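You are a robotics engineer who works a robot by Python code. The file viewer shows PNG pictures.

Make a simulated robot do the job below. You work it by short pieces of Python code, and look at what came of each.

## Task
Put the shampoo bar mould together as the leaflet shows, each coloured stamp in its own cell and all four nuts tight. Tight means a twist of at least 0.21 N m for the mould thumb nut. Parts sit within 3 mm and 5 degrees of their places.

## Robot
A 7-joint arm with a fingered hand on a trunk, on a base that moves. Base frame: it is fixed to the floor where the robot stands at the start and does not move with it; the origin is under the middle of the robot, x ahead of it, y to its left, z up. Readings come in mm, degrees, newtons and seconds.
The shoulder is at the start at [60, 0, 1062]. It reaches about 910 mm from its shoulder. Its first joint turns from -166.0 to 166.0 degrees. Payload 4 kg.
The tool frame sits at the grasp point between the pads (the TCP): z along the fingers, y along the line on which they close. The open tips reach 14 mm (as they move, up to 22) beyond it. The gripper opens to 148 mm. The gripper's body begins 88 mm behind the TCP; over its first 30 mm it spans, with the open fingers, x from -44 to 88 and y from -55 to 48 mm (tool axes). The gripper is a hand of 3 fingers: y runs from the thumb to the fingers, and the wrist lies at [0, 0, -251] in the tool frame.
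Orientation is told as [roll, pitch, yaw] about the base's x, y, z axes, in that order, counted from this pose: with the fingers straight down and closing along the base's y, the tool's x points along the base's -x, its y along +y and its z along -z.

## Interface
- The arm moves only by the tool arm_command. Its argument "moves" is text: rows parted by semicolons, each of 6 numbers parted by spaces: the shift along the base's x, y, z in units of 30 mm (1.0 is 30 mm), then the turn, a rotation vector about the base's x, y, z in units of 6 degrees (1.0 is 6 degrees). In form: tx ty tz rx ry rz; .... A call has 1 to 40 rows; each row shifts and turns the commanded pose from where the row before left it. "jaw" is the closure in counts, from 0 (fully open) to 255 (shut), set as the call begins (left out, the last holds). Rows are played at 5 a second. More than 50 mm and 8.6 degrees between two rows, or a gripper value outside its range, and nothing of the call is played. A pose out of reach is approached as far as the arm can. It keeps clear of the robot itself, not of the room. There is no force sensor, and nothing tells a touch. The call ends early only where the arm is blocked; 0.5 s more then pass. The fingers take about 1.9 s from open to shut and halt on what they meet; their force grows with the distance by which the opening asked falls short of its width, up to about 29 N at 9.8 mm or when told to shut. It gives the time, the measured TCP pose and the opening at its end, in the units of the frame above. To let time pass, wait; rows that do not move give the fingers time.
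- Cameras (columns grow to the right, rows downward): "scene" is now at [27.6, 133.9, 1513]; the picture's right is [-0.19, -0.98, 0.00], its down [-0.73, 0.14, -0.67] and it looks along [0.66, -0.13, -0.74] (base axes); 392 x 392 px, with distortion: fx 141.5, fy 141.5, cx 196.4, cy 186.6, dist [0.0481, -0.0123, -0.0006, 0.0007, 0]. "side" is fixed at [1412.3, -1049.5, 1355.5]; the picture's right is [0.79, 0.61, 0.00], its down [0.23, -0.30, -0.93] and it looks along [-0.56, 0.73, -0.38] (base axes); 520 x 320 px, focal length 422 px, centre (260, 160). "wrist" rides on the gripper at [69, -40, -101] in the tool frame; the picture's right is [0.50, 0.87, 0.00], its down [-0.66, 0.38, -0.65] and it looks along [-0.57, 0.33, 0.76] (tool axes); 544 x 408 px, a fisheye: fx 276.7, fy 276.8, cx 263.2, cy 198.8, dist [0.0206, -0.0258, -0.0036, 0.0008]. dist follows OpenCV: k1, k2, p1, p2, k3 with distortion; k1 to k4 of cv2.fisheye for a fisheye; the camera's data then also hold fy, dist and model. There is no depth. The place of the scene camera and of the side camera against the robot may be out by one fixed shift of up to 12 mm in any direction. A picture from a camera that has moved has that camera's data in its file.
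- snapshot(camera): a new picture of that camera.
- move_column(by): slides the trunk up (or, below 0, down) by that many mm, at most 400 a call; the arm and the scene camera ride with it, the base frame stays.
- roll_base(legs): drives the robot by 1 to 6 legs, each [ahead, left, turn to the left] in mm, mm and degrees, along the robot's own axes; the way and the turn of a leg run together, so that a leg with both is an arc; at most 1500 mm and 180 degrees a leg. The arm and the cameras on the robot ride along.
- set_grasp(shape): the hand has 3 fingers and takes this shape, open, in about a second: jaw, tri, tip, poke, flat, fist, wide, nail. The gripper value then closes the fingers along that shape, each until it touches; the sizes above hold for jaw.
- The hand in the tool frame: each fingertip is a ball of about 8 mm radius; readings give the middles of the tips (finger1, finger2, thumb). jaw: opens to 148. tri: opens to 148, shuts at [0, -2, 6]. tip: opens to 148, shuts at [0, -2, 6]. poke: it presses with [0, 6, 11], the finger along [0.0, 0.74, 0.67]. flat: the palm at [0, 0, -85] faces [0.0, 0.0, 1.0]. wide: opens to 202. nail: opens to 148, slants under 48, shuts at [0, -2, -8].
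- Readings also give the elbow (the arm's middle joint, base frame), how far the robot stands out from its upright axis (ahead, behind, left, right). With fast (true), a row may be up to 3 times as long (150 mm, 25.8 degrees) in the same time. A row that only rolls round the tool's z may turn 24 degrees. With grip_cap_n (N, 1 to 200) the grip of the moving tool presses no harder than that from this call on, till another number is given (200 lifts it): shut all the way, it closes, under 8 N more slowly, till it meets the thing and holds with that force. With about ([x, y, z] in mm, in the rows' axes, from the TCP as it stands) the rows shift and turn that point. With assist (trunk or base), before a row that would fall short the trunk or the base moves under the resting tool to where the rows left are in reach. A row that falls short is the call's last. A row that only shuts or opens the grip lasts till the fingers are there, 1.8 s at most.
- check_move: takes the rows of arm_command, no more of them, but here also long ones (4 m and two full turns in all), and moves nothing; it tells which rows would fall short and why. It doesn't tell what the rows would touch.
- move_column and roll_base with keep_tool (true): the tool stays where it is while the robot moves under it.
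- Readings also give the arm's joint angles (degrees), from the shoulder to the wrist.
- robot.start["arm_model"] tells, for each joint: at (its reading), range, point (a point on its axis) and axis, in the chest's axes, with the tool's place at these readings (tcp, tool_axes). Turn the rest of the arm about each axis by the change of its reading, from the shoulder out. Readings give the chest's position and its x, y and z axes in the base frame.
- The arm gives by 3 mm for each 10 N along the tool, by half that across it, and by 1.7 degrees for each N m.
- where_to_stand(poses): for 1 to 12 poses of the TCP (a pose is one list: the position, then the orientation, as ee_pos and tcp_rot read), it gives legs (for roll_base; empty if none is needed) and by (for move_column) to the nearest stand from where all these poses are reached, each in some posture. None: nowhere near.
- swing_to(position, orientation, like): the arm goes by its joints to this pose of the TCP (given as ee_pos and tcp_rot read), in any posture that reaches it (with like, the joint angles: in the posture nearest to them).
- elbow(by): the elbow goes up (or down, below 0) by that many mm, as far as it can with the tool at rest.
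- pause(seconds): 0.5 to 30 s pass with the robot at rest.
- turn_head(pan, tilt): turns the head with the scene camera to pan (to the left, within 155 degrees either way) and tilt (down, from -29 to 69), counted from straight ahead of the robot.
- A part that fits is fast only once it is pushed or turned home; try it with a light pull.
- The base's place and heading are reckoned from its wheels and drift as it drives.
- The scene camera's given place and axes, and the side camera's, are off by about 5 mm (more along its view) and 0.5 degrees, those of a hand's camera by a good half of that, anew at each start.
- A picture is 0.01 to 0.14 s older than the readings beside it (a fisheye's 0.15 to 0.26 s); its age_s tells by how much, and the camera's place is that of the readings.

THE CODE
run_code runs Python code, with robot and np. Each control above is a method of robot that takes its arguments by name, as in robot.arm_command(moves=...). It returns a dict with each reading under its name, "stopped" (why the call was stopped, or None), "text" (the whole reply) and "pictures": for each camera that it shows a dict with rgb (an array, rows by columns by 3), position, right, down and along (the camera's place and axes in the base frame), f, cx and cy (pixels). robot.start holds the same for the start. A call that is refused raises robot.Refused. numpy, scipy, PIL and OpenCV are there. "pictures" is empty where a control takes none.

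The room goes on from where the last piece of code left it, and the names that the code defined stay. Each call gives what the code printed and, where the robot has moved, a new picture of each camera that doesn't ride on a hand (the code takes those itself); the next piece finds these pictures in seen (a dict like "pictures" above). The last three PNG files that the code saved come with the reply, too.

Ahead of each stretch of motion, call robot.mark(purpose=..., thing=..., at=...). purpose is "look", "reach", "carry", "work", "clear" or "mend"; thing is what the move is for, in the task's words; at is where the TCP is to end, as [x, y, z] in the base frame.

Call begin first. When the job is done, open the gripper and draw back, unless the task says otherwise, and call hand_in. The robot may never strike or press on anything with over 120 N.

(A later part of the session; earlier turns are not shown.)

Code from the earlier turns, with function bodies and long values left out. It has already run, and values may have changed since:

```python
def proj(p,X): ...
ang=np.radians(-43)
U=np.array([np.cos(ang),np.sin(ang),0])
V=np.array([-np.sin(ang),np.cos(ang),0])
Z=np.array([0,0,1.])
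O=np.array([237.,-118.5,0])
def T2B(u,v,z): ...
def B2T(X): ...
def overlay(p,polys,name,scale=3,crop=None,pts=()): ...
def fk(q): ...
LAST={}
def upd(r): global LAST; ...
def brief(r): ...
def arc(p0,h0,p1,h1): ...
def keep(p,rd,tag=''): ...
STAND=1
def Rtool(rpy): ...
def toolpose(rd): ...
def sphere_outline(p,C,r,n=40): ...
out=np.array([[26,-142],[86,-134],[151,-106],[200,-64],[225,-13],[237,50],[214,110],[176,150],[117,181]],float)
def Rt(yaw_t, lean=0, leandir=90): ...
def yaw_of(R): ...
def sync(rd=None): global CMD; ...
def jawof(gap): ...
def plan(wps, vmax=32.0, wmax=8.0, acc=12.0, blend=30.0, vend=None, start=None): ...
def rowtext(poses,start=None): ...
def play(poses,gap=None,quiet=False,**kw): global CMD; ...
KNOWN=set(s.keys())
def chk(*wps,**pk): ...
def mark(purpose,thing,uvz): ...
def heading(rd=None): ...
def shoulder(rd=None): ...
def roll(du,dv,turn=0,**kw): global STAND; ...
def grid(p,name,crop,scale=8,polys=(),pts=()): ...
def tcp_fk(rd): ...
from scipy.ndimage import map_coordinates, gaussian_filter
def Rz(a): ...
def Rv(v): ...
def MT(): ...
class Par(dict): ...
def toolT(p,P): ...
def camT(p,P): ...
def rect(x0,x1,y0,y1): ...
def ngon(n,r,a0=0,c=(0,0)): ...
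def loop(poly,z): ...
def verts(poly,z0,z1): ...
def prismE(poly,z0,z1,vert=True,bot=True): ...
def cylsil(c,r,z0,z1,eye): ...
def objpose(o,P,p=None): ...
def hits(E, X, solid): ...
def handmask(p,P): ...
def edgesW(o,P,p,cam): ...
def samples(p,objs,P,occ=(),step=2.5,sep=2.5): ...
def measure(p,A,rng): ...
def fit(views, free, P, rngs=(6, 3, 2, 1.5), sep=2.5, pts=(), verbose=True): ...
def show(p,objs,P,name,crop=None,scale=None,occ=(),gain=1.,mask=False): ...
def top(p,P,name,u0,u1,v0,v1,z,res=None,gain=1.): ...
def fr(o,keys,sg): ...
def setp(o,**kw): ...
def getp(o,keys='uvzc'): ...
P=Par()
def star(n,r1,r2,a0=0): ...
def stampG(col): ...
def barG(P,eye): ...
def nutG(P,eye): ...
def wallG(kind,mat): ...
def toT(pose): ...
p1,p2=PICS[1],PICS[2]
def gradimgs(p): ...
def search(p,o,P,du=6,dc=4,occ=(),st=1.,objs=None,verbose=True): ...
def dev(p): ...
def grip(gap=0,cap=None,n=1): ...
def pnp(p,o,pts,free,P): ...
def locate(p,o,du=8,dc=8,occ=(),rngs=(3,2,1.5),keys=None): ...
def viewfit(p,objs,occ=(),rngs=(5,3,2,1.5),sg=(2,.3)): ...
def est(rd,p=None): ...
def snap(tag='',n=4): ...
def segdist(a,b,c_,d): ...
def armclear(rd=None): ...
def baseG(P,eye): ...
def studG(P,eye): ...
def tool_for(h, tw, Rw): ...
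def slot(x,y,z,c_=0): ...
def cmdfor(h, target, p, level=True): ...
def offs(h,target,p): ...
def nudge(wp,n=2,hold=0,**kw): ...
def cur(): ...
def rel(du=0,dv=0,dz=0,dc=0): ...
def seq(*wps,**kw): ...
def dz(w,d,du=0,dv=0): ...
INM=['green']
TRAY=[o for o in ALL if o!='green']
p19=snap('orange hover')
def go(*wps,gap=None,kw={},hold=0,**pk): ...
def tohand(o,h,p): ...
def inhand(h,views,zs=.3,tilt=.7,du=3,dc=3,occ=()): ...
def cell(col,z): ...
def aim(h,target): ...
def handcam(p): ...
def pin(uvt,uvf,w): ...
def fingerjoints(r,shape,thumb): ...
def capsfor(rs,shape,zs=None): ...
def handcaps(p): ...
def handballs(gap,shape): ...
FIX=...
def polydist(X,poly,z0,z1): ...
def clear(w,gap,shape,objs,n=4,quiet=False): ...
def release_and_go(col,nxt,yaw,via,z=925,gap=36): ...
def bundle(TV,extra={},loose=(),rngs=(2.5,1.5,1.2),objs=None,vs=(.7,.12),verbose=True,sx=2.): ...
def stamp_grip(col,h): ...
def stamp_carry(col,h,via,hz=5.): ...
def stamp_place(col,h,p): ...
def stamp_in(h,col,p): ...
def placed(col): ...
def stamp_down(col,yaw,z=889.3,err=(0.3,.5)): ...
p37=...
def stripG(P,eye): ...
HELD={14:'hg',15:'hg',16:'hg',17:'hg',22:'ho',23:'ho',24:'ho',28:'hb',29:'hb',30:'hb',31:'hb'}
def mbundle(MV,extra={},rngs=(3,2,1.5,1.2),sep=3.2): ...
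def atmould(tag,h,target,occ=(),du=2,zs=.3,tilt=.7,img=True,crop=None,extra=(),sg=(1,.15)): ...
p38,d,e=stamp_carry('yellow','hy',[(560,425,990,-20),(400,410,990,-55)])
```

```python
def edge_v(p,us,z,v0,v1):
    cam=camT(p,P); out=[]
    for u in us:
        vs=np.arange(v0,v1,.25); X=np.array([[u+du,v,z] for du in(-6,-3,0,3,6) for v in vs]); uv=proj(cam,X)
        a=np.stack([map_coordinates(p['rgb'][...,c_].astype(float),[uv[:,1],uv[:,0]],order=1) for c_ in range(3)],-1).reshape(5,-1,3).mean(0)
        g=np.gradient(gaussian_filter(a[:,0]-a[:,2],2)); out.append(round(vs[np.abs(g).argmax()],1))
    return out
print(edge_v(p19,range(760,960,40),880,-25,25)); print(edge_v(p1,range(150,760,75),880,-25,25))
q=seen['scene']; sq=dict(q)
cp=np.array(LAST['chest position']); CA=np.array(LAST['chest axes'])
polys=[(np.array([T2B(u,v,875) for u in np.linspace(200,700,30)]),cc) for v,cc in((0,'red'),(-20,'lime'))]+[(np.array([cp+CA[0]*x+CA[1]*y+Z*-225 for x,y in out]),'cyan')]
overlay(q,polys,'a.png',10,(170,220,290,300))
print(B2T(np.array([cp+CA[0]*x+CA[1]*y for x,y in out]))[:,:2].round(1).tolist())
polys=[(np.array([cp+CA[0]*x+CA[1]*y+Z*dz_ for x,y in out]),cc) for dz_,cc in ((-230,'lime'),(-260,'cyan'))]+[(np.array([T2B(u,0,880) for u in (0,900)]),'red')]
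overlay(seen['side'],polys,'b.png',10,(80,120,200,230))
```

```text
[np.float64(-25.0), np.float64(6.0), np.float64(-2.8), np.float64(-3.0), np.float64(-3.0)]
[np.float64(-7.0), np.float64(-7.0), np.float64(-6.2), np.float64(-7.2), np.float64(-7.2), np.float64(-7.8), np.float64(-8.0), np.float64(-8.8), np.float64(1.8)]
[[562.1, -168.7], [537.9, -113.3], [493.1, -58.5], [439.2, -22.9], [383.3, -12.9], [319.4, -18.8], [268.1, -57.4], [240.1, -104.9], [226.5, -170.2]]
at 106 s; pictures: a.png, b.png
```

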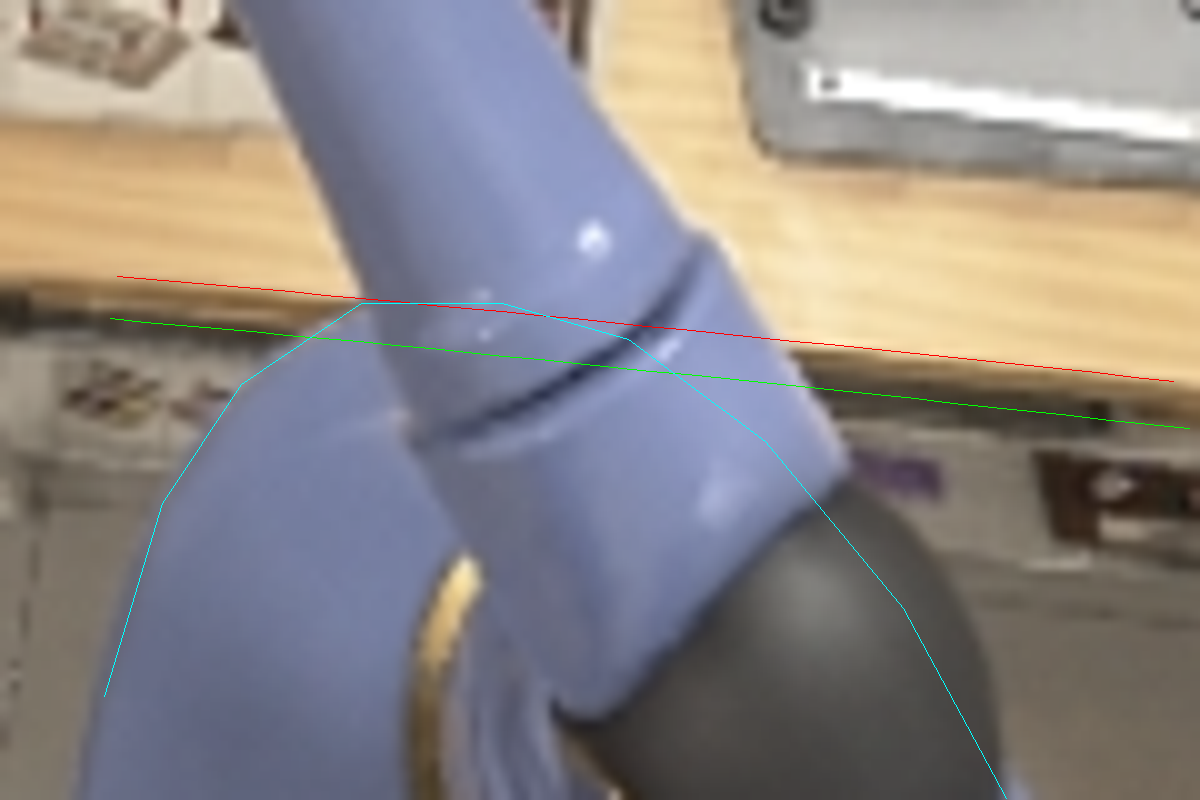

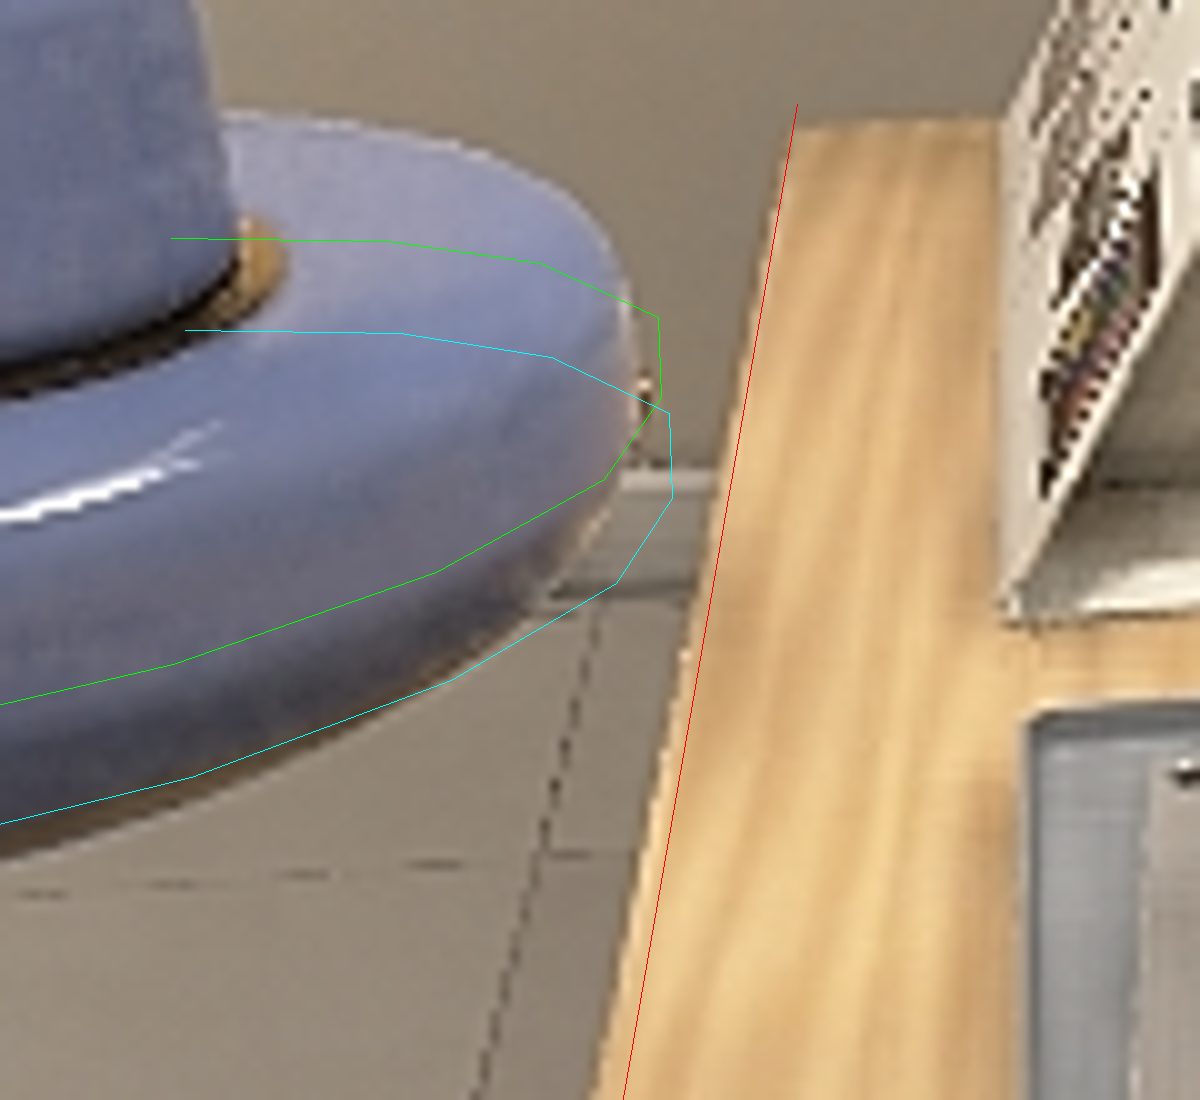

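```python
def rebase(p):
    global O,U,V,ang,STAND
    g='s%d.'%p['stand']; Q=Rz(P[g+'c']); c0=np.array([500,300,0.]); d=np.array([P[g+'u'],P[g+'v'],0]); M=Q@MT()
    O=O-M.T@(c0-Q@c0+d); U,V=M[0],M[1]; ang=np.arctan2(U[1],U[0]); STAND+=1
    t,R=p['T']; p['T']=(Q@(t-c0)+c0+d,Q@R); p['cmdT']=toT(p['cmd']); p['stand']=STAND
    print('   rebased by',d[:2].round(1),round(P[g+'c'],2),'shoulder',shoulder().round(1))
def register(p,objs,occ=(),du=12,dc=1.5,sep=2.5):
    g='s%d'%p['stand']; G=gradimgs(p)
    for it,(du_,dc_,st) in enumerate(((du,dc,2.),(2.5,.4,.7))):
        allo,A,k=samples(p,objs,P,occ,sep=0); A=A[k]; cam=camT(p,P); X=np.zeros((len(A),3))
        for oi in np.unique(A[:,0]).astype(int):
            E=edgesW(allo[oi],P,p,cam); kk=A[:,0]==oi; ix=A[kk,1].astype(int); X[kk]=E[ix,0]+A[kk,2:3]*(E[ix,1]-E[ix,0])
        n=np.stack([-A[:,6],A[:,5]],1); t0=toolT(p,P)[0]; ds=np.arange(-du_,du_+.01,st); D=np.array([[a,b,0] for a in ds for b in ds]); best=(-1,)
        Gs=[gaussian_filter(x,1.2 if it==0 else .01) for x in G]
        for c_ in np.linspace(-dc_,dc_,7):
            Y=((X-t0)[None]-D[:,None])@Rz(c_)+t0; uv=proj(cam,Y.reshape(-1,3))
            gg=[map_coordinates(x,[uv[:,1],uv[:,0]],order=1).reshape(len(D),-1) for x in Gs]
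            e=np.sqrt(np.maximum(gg[0]*n[:,0]**2+2*gg[1]*n[:,0]*n[:,1]+gg[2]*n[:,1]**2,0)); sc_=(e/(e+.04)).mean(1); i=sc_.argmax()
            if sc_[i]>best[0]: best=(sc_[i],D[i],c_)
        P[g+'.c']+=best[2]; d=t0+best[1]-toolT(p,P)[0]; P[g+'.u']+=d[0]; P[g+'.v']+=d[1]; print('   coarse',round(best[0],2),best[1][:2],round(best[2],2))
    n='v%d'%p['id']; fit([(p,objs,occ)],{**fr(g,'uv',10),**fr(g,'c',2),**fr(n,'z',1),**fr(n,'ab',.15)},P,rngs=(3,2,1.5),sep=sep); rebase(p)
def roll(du,dv,turn=0,**kw):
    global STAND,CMD
    d=du*U+dv*V; h=heading(); c0,C0=np.array(LAST['chest position']),np.array(LAST['chest axes']).T
    r=upd(robot.roll_base(legs=[arc([0,0],h,d,h+turn)],**kw)); STAND+=1
    t,R=est(r); CMD=(t,Rt(yaw_of(R)) if abs(R[2,2])>.9998 else R)
    print('rolled: t',r['t'],'shoulder',shoulder().round(1),'heading %.2f'%heading(),'tcp',B2T(t).round(1),r['stopped'],{k:r[k] for k in r if k not in KNOWN}); return r
placed('yellow'); a=cur(); mark('clear','yellow stamp',dz(a,85)[:3]); grip(34)
go(dz(a,50),(230,400,990,-95),acc=9,vend=12,blend=30)
pu,pv,_,pc=getp('purple'); mark('reach','purple stamp',(pu,pv,889.3))
roll(413,5)
print(chk((pu-30,pv-15,985,-100),(pu,pv-4,945,-100)))
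go((pu-30,pv-15,985,-100),(pu,pv-4,945,-100),vend=6,hold=1)
p41=snap('purple hover'); register(p41,['purple','pink','barB','lA','lB','lW'],TRAY); locate(p41,'purple',2,2,occ=TRAY)
show(p41,TRAY,P,'a.png',crop=(0,0,544,340),gain=1.3)
```

```text
t 107.4 cmd [192.4 371.7 902.1] yaw -90.7 err [-1.5  0.1  1.4] [-0.   -0.1   0.12] gap 35.7 q [-24.0, 61.9, -34.4, 66.5, 34.5, 61.3, 4.6]  
   tips [[23.4, 12.5, -8.2], [-23.0, 12.8, -8.1], [-0.3, -25.0, -9.0]]
t 109.3 cmd [230. 400. 990.] yaw -95.0 err [-0.8  0.7  1. ] [-0.1   0.01  0.1 ] gap 33.8 q [-18.5, 57.5, -36.5, 57.9, 31.6, 73.3, 7.6]  
rolled: t 112.5 shoulder [ 842.2 -166.  1149.2] heading 63.21 tcp [654.4 410.  990.7] None {}
every row is in reach
fingertips at the last pose, as now bent (base frame): [[1196.0, -360.0, 954.0], [1223.0, -394.0, 954.0], [1180.0, -400.0, 954.0]]
t 115.3 cmd [884.8 461.4 945. ] yaw -100.0 err [-0.1 -0.7  0.2] [ 0.02  0.1  -0.1 ] gap 33.8 q [6.2, 65.7, -35.6, 49.4, 33.8, 73.0, -7.5]  
  pic 41 purple hover n 5 track err [-0.2  0.1  0.9] [-0.01  0.12 -0.08]
   coarse 0.5 [6. 0.] 0.0
   coarse 0.54 [0.3 1. ] 0.0
med res ['41:0.35(577)']
 s3: u=5.84(0.10) v=0.32(0.27) c=0.02(0.03)
 v41: z=1.26(0.13) a=-0.08(0.06) b=0.16(0.08)
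   rebased by [5.8 0.3] 0.02 shoulder [ 848.5 -165.2 1151.7]
search purple 0.47 [ 0. -1.] -0.5
med res ['41:0.66(106)']
 purple: u=884.65(0.11) v=465.25(0.10) c=-14.80(0.39)
at 115 s; pictures: scene, side, a.png
```

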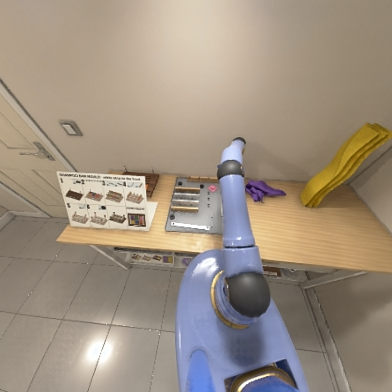

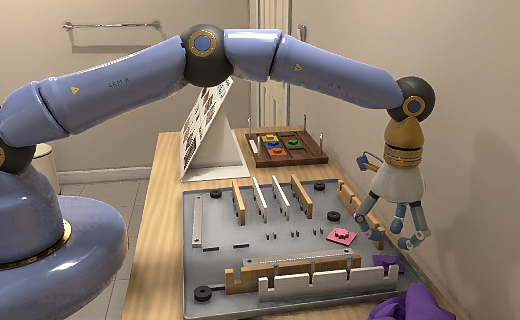

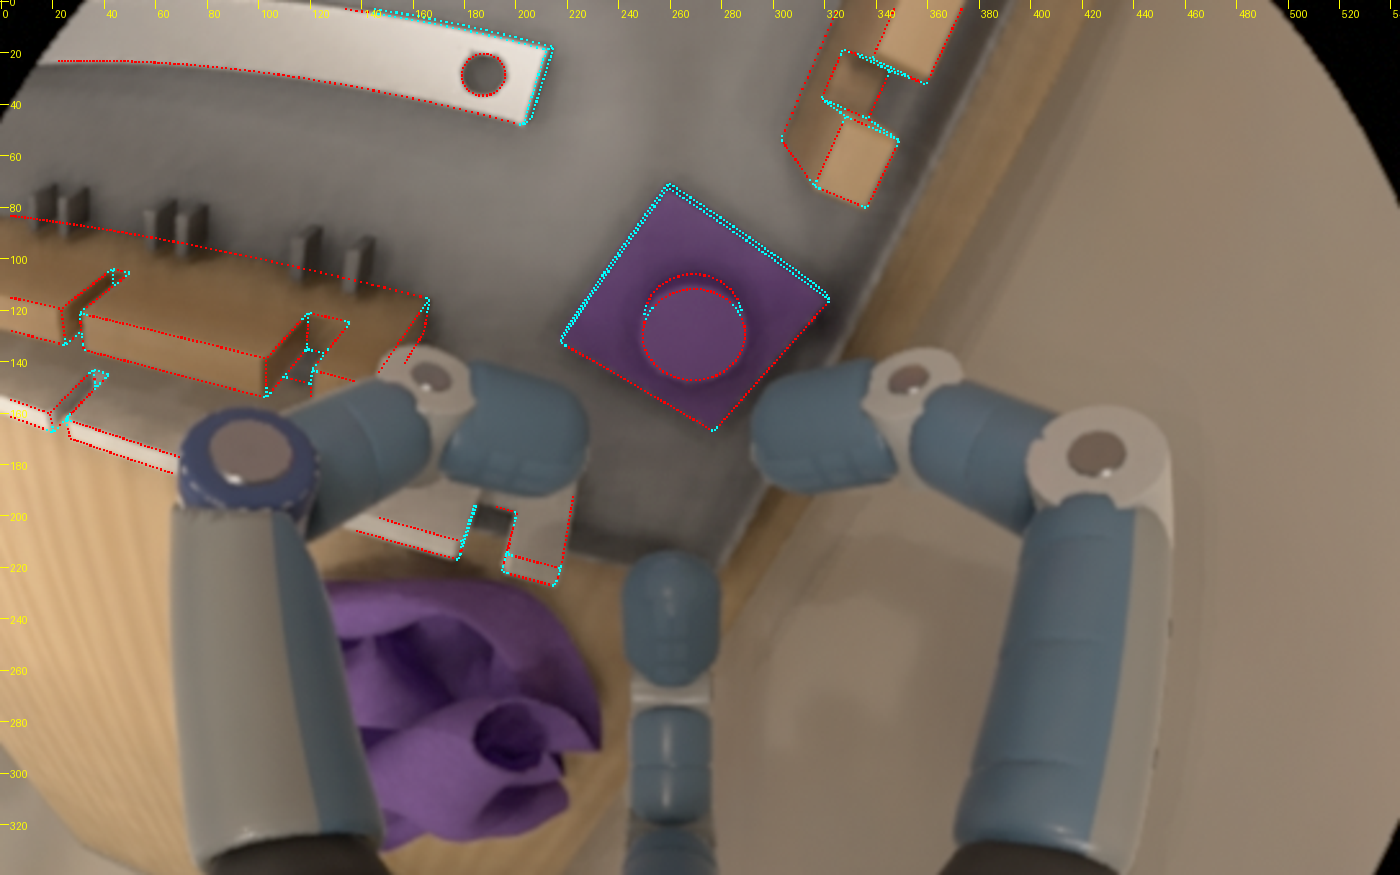

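```python
setp('v41',z=.3); search(p41,'purple',P,2,2,occ=TRAY,st=.5); fit([(p41,['purple'],TRAY)],{**fr('purple','uvc',2),'purple.r':.5},P,rngs=(2.5,1.5,1.2),sep=1.5)
show(p41,['purple'],P,'a.png',gain=1.3); top(p41,P,'b.png',820,1000,420,560,893,gain=1.3)
pu,pv,_,pc=getp('purple'); clear((pu,pv,890.3,-100),34,'nail',[o for o in TRAY if o!='purple'])
```

```text
search purple 0.49 [-0.5 -0.5] 0.0
med res ['41:0.15(168)']
 purple: u=884.07(0.05) v=464.83(0.07) c=-15.05(0.26) r=13.05(0.06)
   clear [(6.1, 'rim', 'f0.1'), (12.3, 'lA', 'f0.1'), (21.4, 'lB', 'f2.0'), (22.2, 'barB', 'f2.1')]
at 115 s; pictures: a.png, b.png
```

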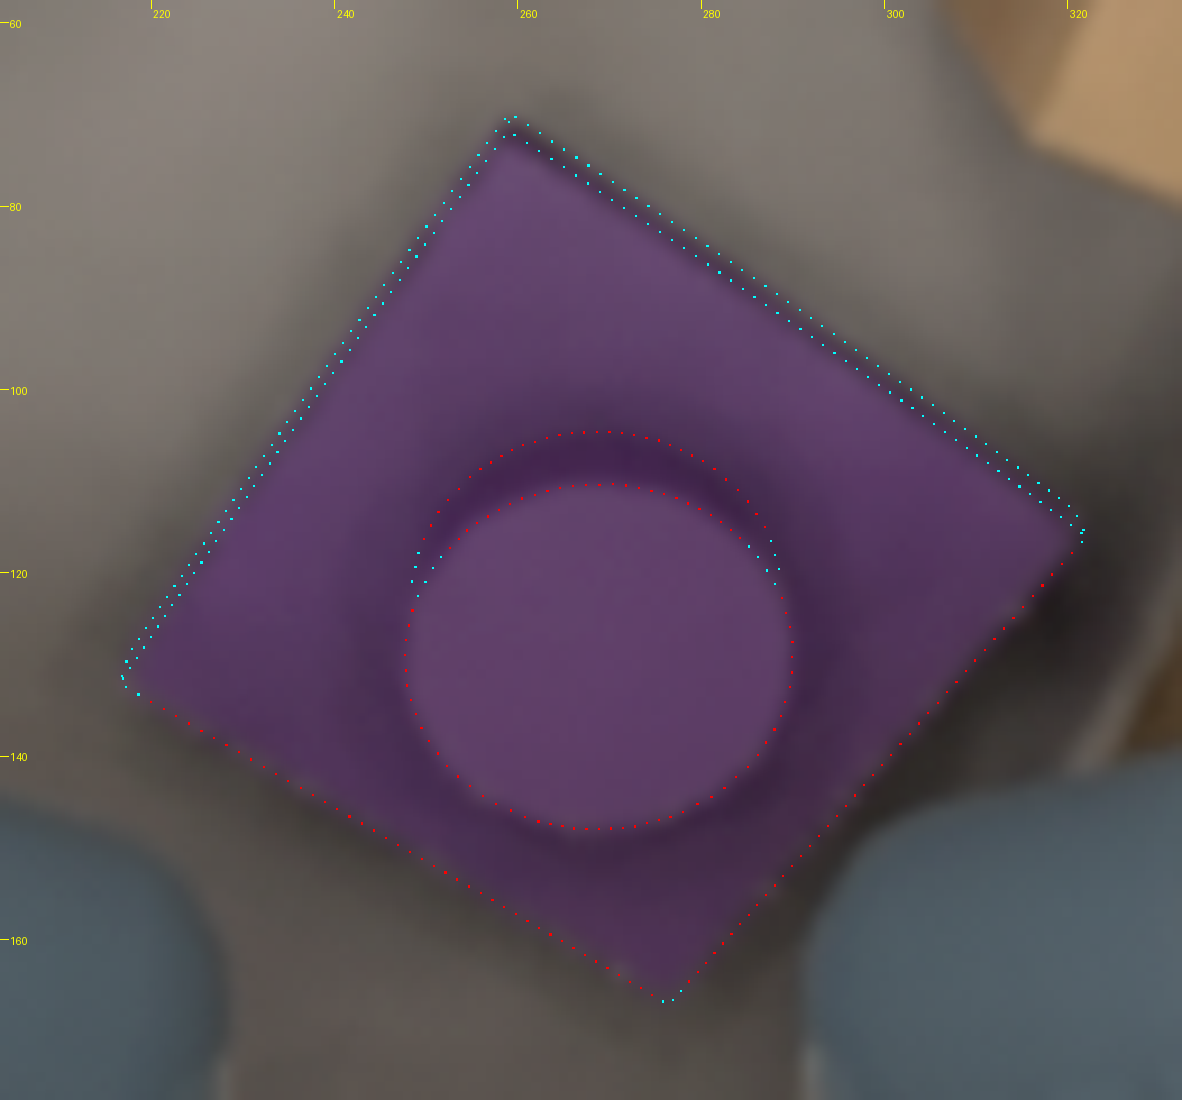

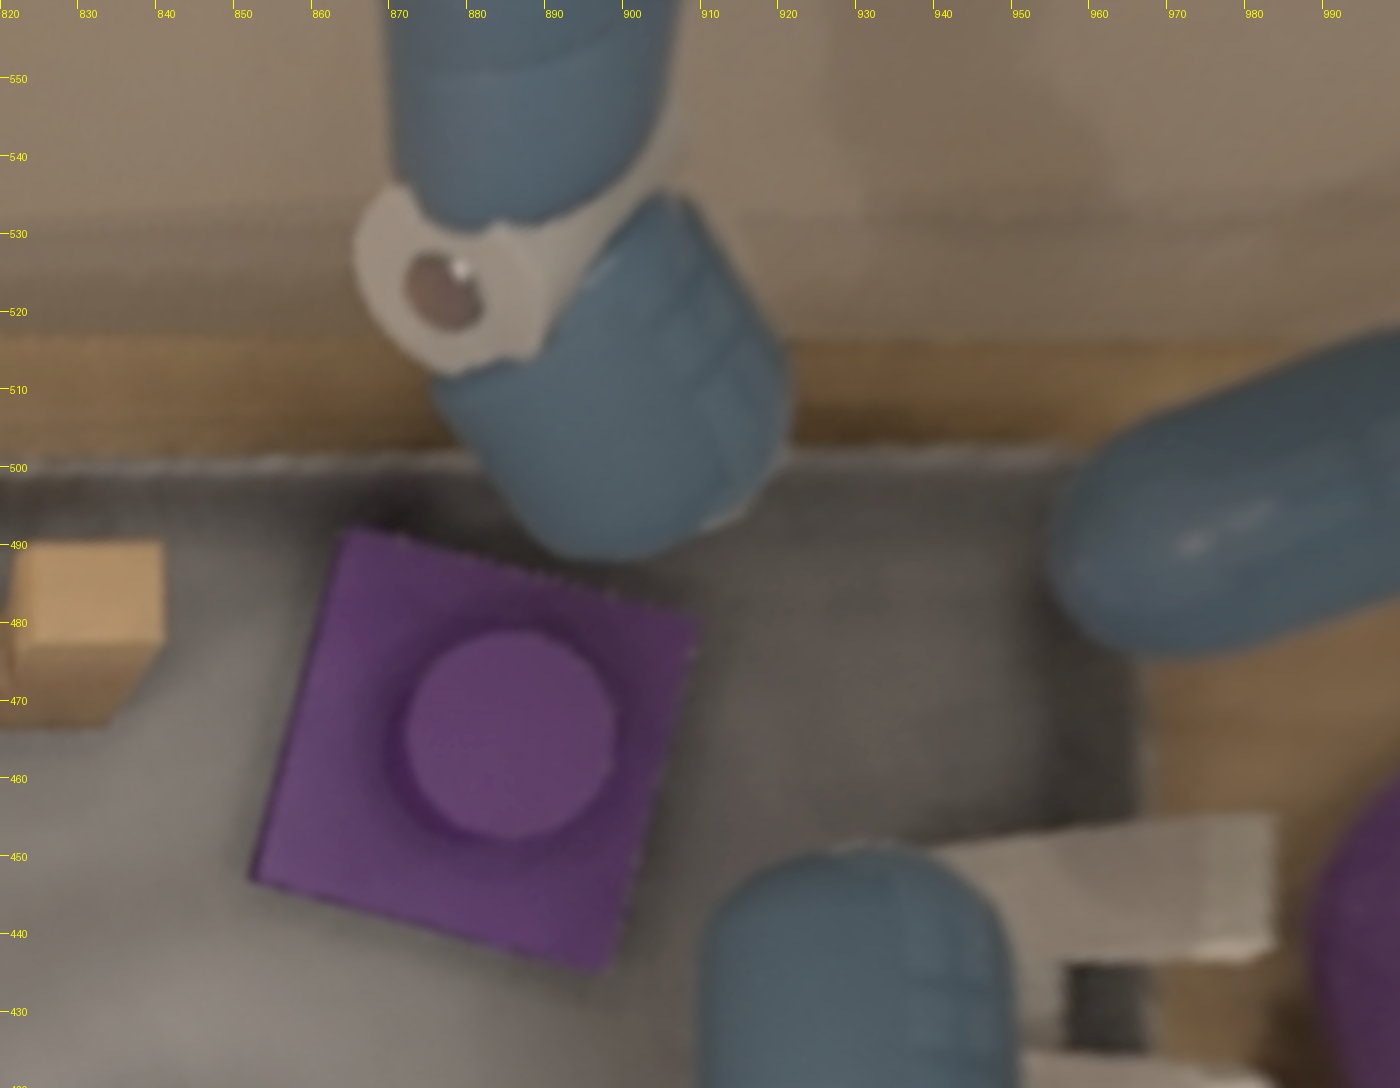

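```python
FIX=[f for f in FIX if f[0]!='rim']+[('rim',rect(520,968,v,v+2),880,894) for v in(90,499.5)]+[('rim',rect(u,u+2,90,501),880,894) for u in(520,965)]
clear((pu,pv,890.3,-96),34,'nail',[o for o in TRAY if o!='purple'])
p42,d=stamp_down('purple',-96,err=(0,.5))
if d<3.5: p43,r=stamp_grip('purple','hp')
```

```text
clear [(4.8, 'rim', 'f0.1'), (9.0, 'lA', 'f0.1'), (17.3, 'lB', 'f2.0'), (24.9, 'barB', 'f2.1')]
t 116.9 cmd [883.5 464.1 889.3] yaw -96.0 err [-0.2  1.2  2.3] [-0.18  0.22  0.12] gap 33.8 q [6.5, 70.5, -33.2, 48.9, 33.8, 68.1, -10.8]  
  pic 42 purple down n 2 track err [-0.   0.4  2.2] [-0.14  0.11  0.09]
search purple 0.49 [1. 0.] 1.0
t 118.3 cmd [883.5 464.1 889.3] yaw -96.0 err [-0.2  1.2  2.4] [-0.18  0.22  0.12] gap 23.6 q [6.5, 70.5, -33.2, 49.0, 33.8, 68.1, -10.8]  
   tips [[15.8, 9.2, -8.6], [-16.4, 8.5, -9.8], [0.2, -21.8, -8.9]]
  pic 43 purple gripped n 5 track err [0.  0.2 2.1] [-0.17  0.11  0.07]
search hp 0.47 [-0.5 -2. ] 1.0
med res ['43:0.22(106)']
 hp: u=1.39(0.19) v=0.25(0.17) c=81.69(0.34) z=-7.22(0.25) a=0.02(0.24) b=0.10(0.28)
at 118 s; pictures: scene, side, a.png
```

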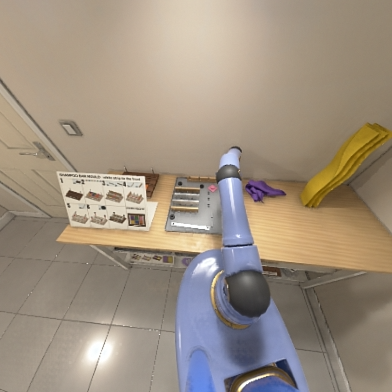

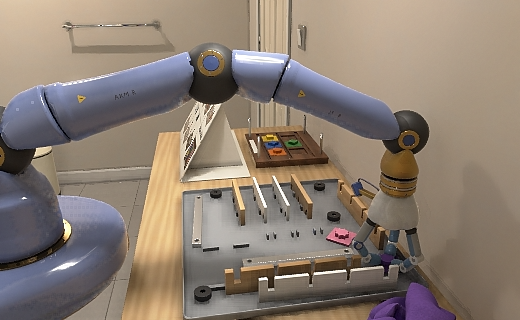

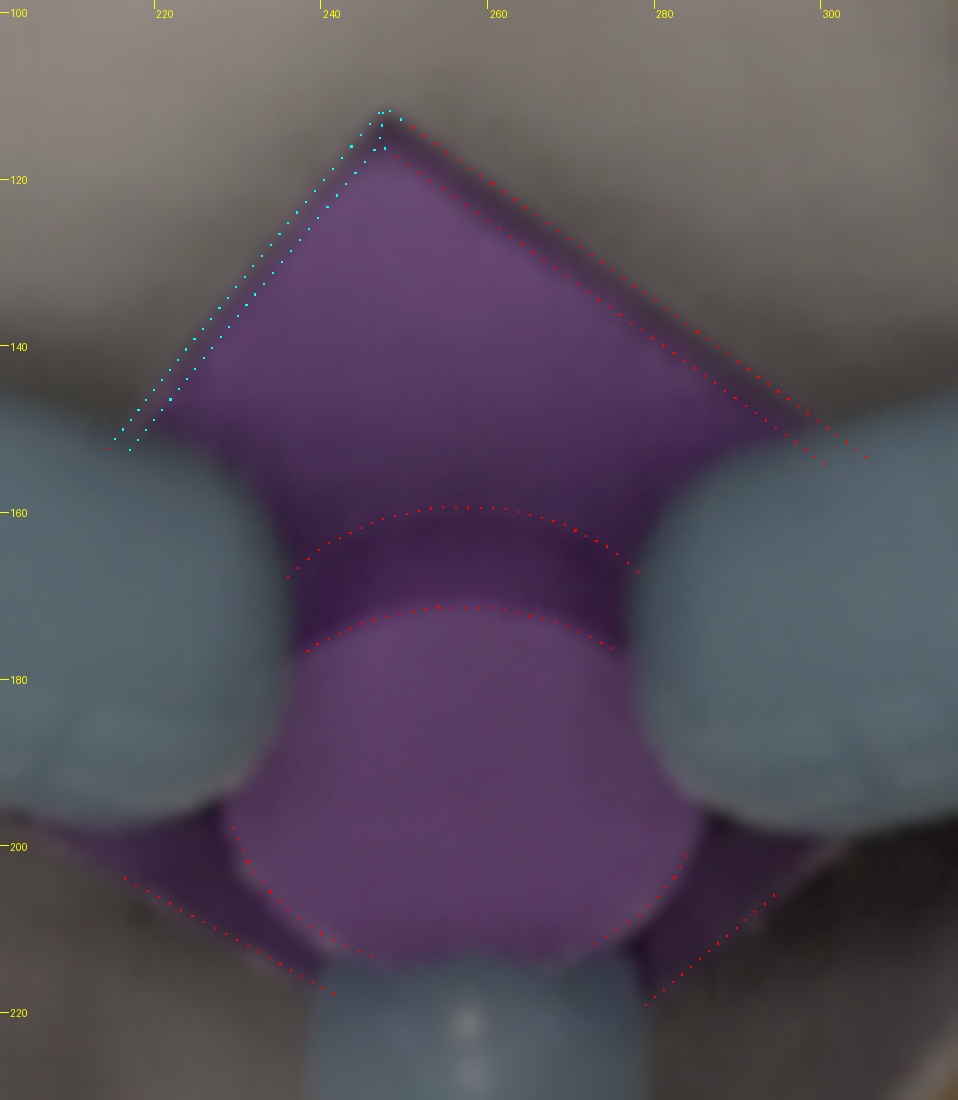

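```python
pts=tcp_fk(LAST)[2]; q=dict(seen['side']); q['position']=q['position']+np.array([0,0,7.])
overlay(q,[(pts[[1,2,3,4,5,6]],'red'),(pts[[1,3,5]],'lime'),(sphere_outline(q,pts[5],40),'cyan'),(sphere_outline(q,pts[3],45),'cyan'),(sphere_outline(q,pts[3]*.69+pts[5]*.31,45),'yellow')],'a.png',3,(0,0,460,280))
print(B2T(pts).round())
```

```text
[[ 849. -165.  990.]
 [ 849. -165. 1152.]
 [ 832.  -71. 1186.]
 [ 813.  161. 1235.]
 [ 824.  269. 1224.]
 [ 883.  464. 1142.]
 [ 883.  464. 1072.]]
at 118 s; pictures: a.png
```

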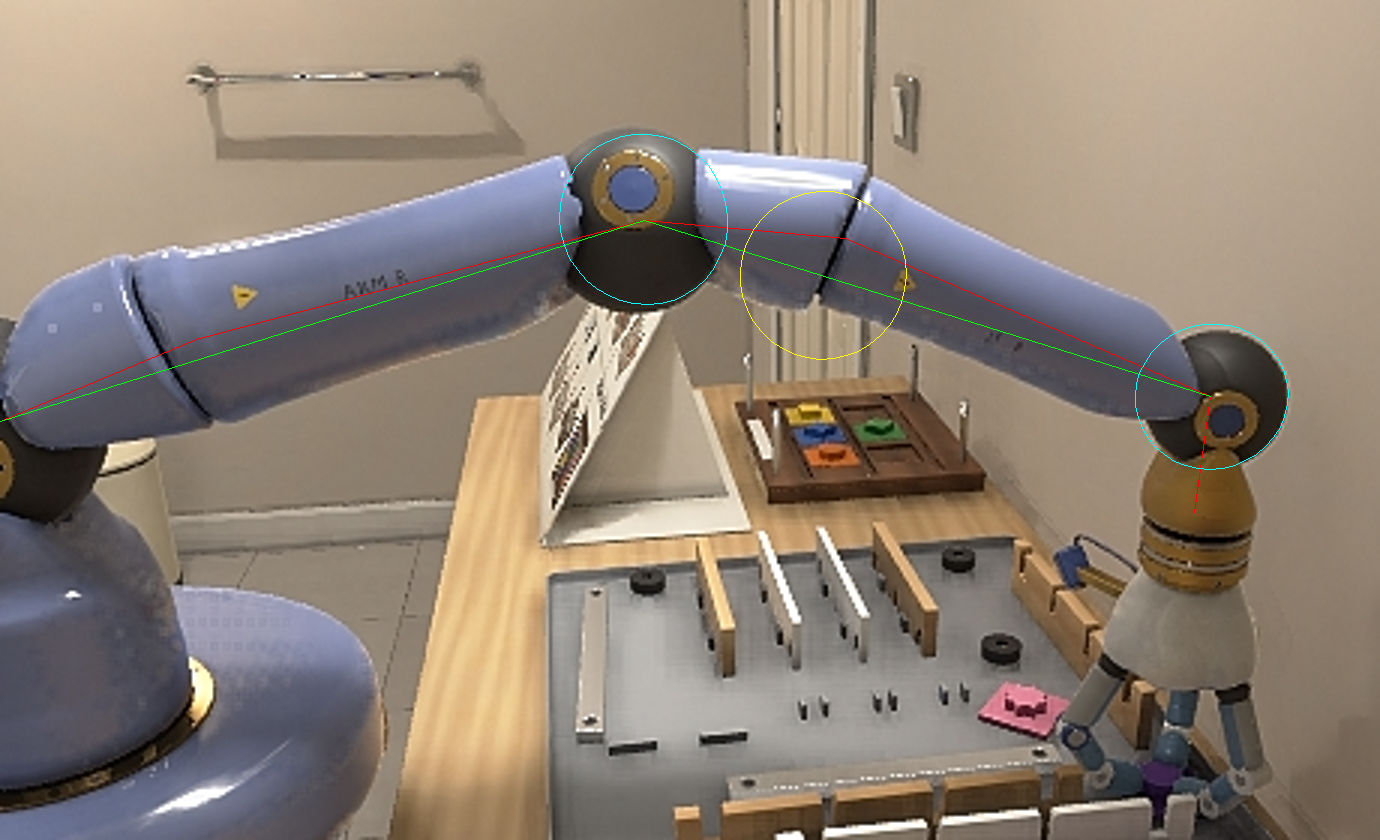

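```python
TRAY.remove('purple'); P['hp.c']-=0
tg=aim('hp',cell('purple',5)); print(np.round(tg[:3],1),yaw_of(tg[3]))
mark('carry','purple stamp',dz(tg,-9)[:3]); a=cur()
go(dz(a,60),(790,425,995,-90),acc=7,vend=12,blend=35)
roll(-515,-2)
go(dz(tg,75,8,-8),dz(tg,25,0,-5),blend=30,vend=6,hold=1); armclear()
p44=snap('purple far hover'); register(p44,['base','studs','strip'],['hp']+INM,sep=3.2); inhand('hp',[p44],du=2,dc=1.5); offs('hp',cell('purple',0),p44)
show(p44,['base','studs','strip','hp']+INM,P,'a.png',crop=(0,0,544,340),gain=1.5); show(p44,['hp'],P,'b.png',gain=1.5)
```

```text
[190.4 437.  911.7] -81.89964794873082
t 120.6 cmd [790. 425. 995.] yaw -90.0 err [0.1 1.4 1.6] [ 0.   -0.1   0.02] gap 23.5 q [-7.1, 54.6, -35.7, 62.8, 30.1, 71.1, -9.9]  
rolled: t 124.1 shoulder [ 341.5 -173.3 1151.1] heading 64.01 tcp [273.4 416.6 995.7] None {}
t 126.0 cmd [190.4 432.  936.7] yaw -81.9 err [-0.2 -0.2 -1.3] [-0.01  0.1   0.12] gap 23.5 q [-10.0, 64.1, -31.2, 52.6, 29.9, 69.7, -7.2]  
   elbow [ 215.  117. 1270.] axis distance to leaflet top: upper 165 fore 91 hand 204
  pic 44 purple far hover n 5 track err [ 0.5  0.  -0.3] [0.01 0.09 0.08]
   coarse 0.57 [-4.  2.] -0.5
   coarse 0.57 [-1.1 -0.4] 0.4
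med res ['44:0.20(766)']
 s5: u=-5.71(0.07) v=0.89(0.09) c=-0.09(0.02)
 v44: z=1.34(0.08) a=0.05(0.04) b=-0.16(0.03)
   rebased by [-5.7  0.9] -0.09 shoulder [ 335.2 -172.2 1151.1]
search hp 0.48 [ 0.  -0.5] 1.125
med res ['44:0.26(83)']
 hp: u=1.63(0.18) v=0.08(0.19) c=81.56(0.37) z=-6.94(0.26) a=0.17(0.33) b=-0.11(0.38)
   offset [-5.17 -3.83 31.35] rot [-0.03 -0.25 -0.14]
at 126 s; pictures: scene, side, a.png, b.png
```

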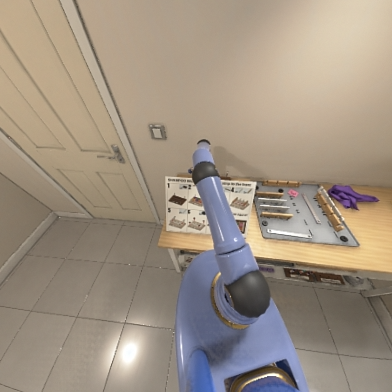

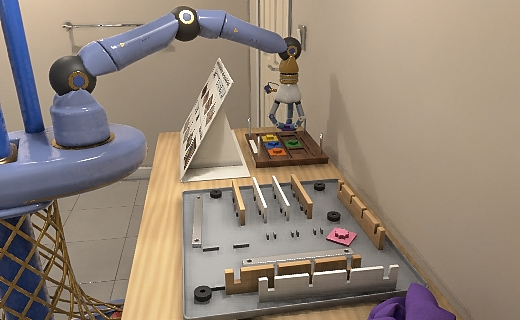

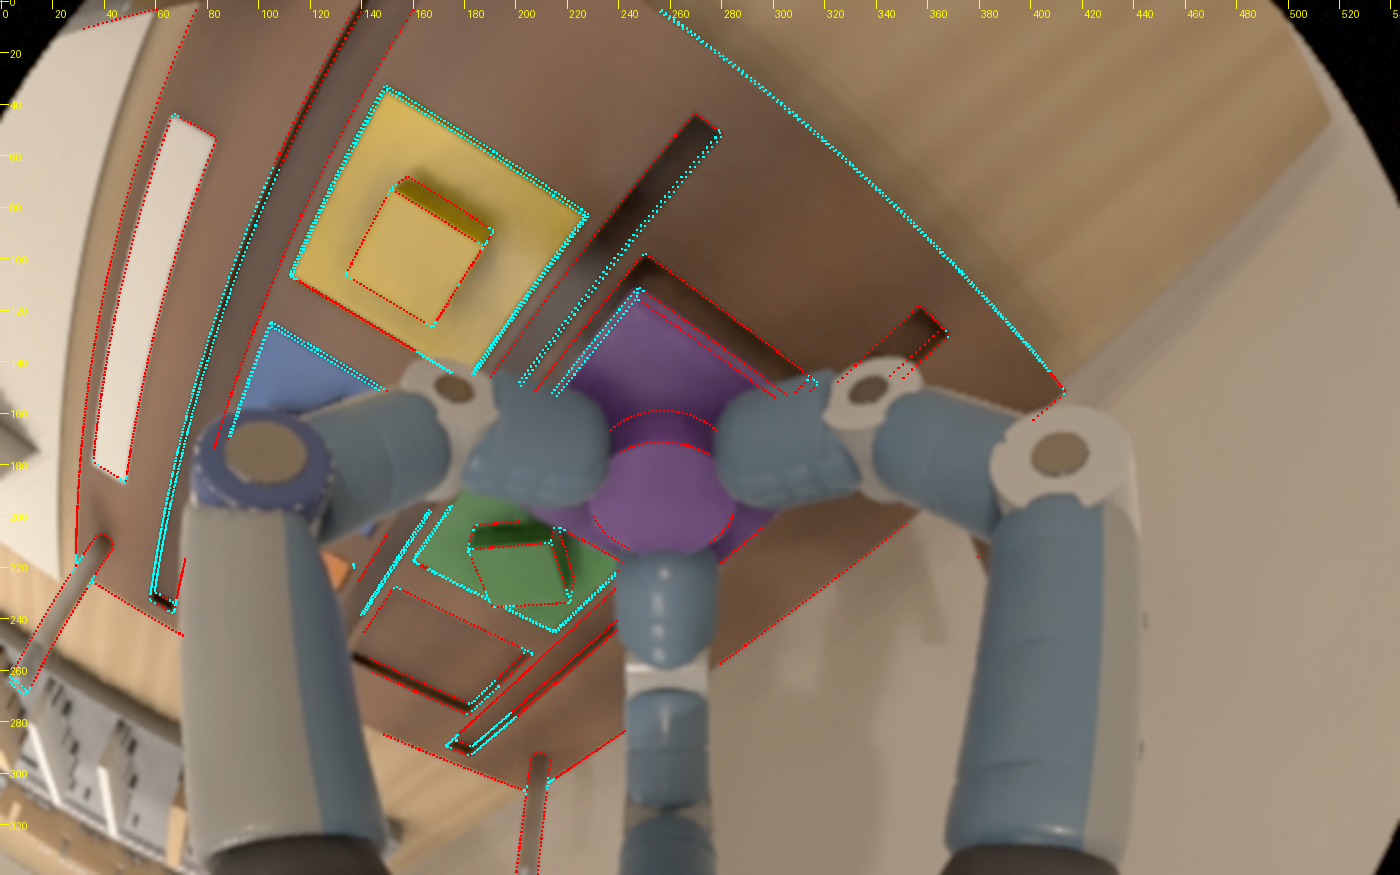

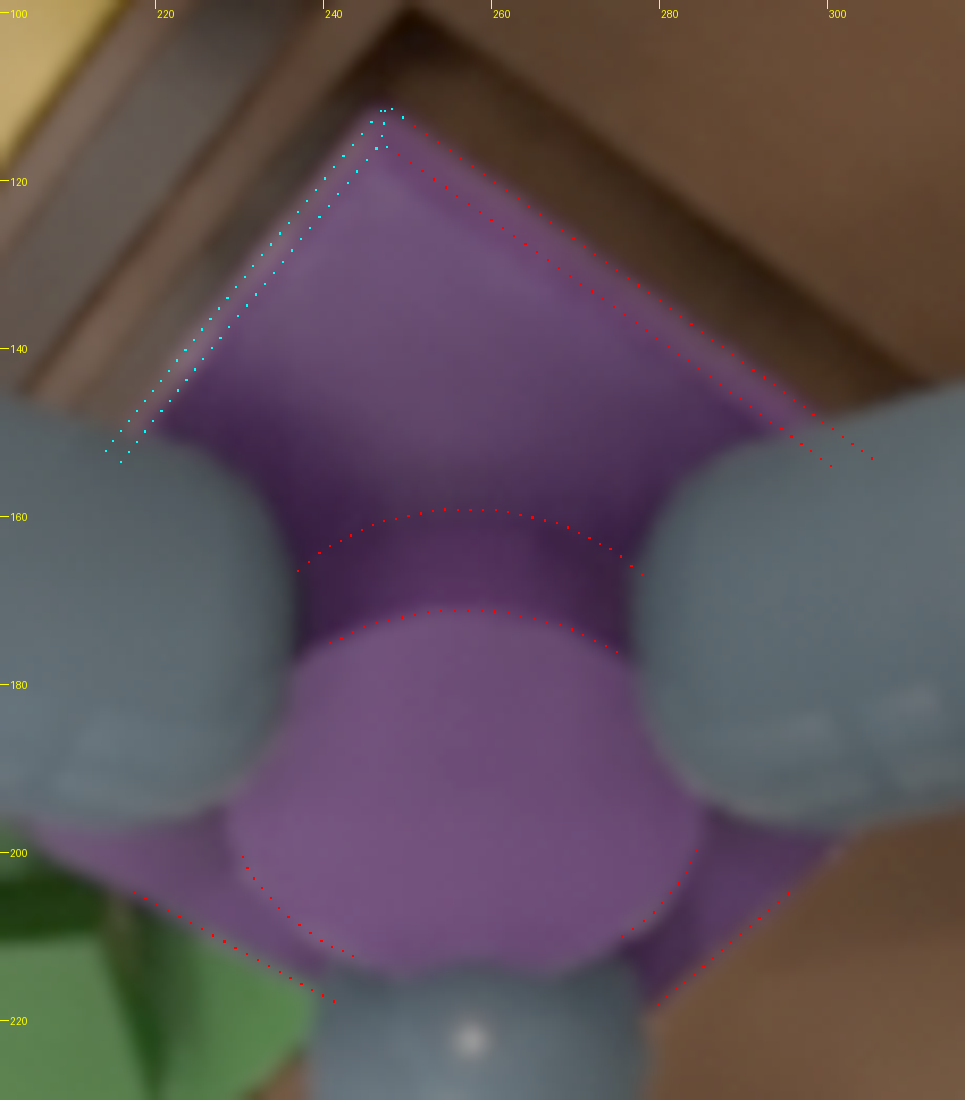

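```python
def stamp_finish(col,h,p):
    a=cmdfor(h,cell(col,2.8),p); go(dz(a,14),a,vmax=12,acc=8,vend=3,blend=8,hold=1)
    p,d,e=atmould(col+' hover',h,cell(col,0),du=0,zs=.15,tilt=.3)
    if np.hypot(*d[:2])>1.2:
        nudge(cmdfor(h,cell(col,1.8),p),1,hold=1); p,d,e=atmould(col+' hover 2',h,cell(col,0),du=0,zs=.15,tilt=.3)
    if np.hypot(*d[:2])<1.6: return stamp_in(h,col,p)
    return p,d,e
setp('purple',r=13.3)
p46,d,e=stamp_finish('purple','hp',p44); armclear()
```

```text
t 127.4 cmd [190.1 437.2 908.2] yaw -81.8 err [-1.2  2.   0.9] [-0.01  0.1  -0.03] gap 23.5 q [-8.9, 67.0, -30.3, 51.5, 30.3, 67.6, -7.5]  
  pic 45 purple hover n 5 track err [-0.6  1.2  0.9] [ 0.06  0.1  -0.07]
med res ['45:0.17(993)']
 v45: u=1.39(0.03) v=-0.84(0.04) z=-0.59(0.05) a=-0.10(0.03) b=-0.08(0.03) c=0.06(0.02)
med res ['45:0.28(89)']
 hp: u=1.41(0.12) v=0.22(0.13) c=81.44(0.38) z=-6.85(0.14) a=0.25(0.22) b=-0.01(0.24)
   offset [0.37 0.57 2.13] rot [-0.01 -0.24 -0.21]
t 128.5 cmd [189.7 436.6 901.3] yaw -81.6 err [0.4 0.1 1. ] [-0.01  0.1  -0.23] gap 23.7 q [-8.9, 67.4, -30.1, 51.9, 30.3, 66.8, -7.8]  
[[16.9, 8.3, -9.5], [-16.0, 7.2, -8.9], [-1.1, -20.6, -9.2]]
  pic 46 purple in n 5 track err [0.3 0.6 1.2] [ 0.06  0.1  -0.19]
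med res ['46:0.19(986)']
 v46: u=0.28(0.03) v=-0.16(0.04) z=-0.75(0.05) a=-0.06(0.03) b=-0.05(0.03) c=0.02(0.02)
med res ['46:0.15(37)']
 hp: u=1.50(0.23) v=0.44(0.30) c=81.75(1.67) z=-6.83(0.35) a=-0.04(0.36) b=0.08(0.57)
   offset [ 0.05  0.01 -4.61] rot [0.08 0.1  0.15]
   elbow [ 211.  126. 1251.] axis distance to leaflet top: upper 145 fore 69 hand 209
at 128 s; pictures: scene, side, a.png, b.png
```

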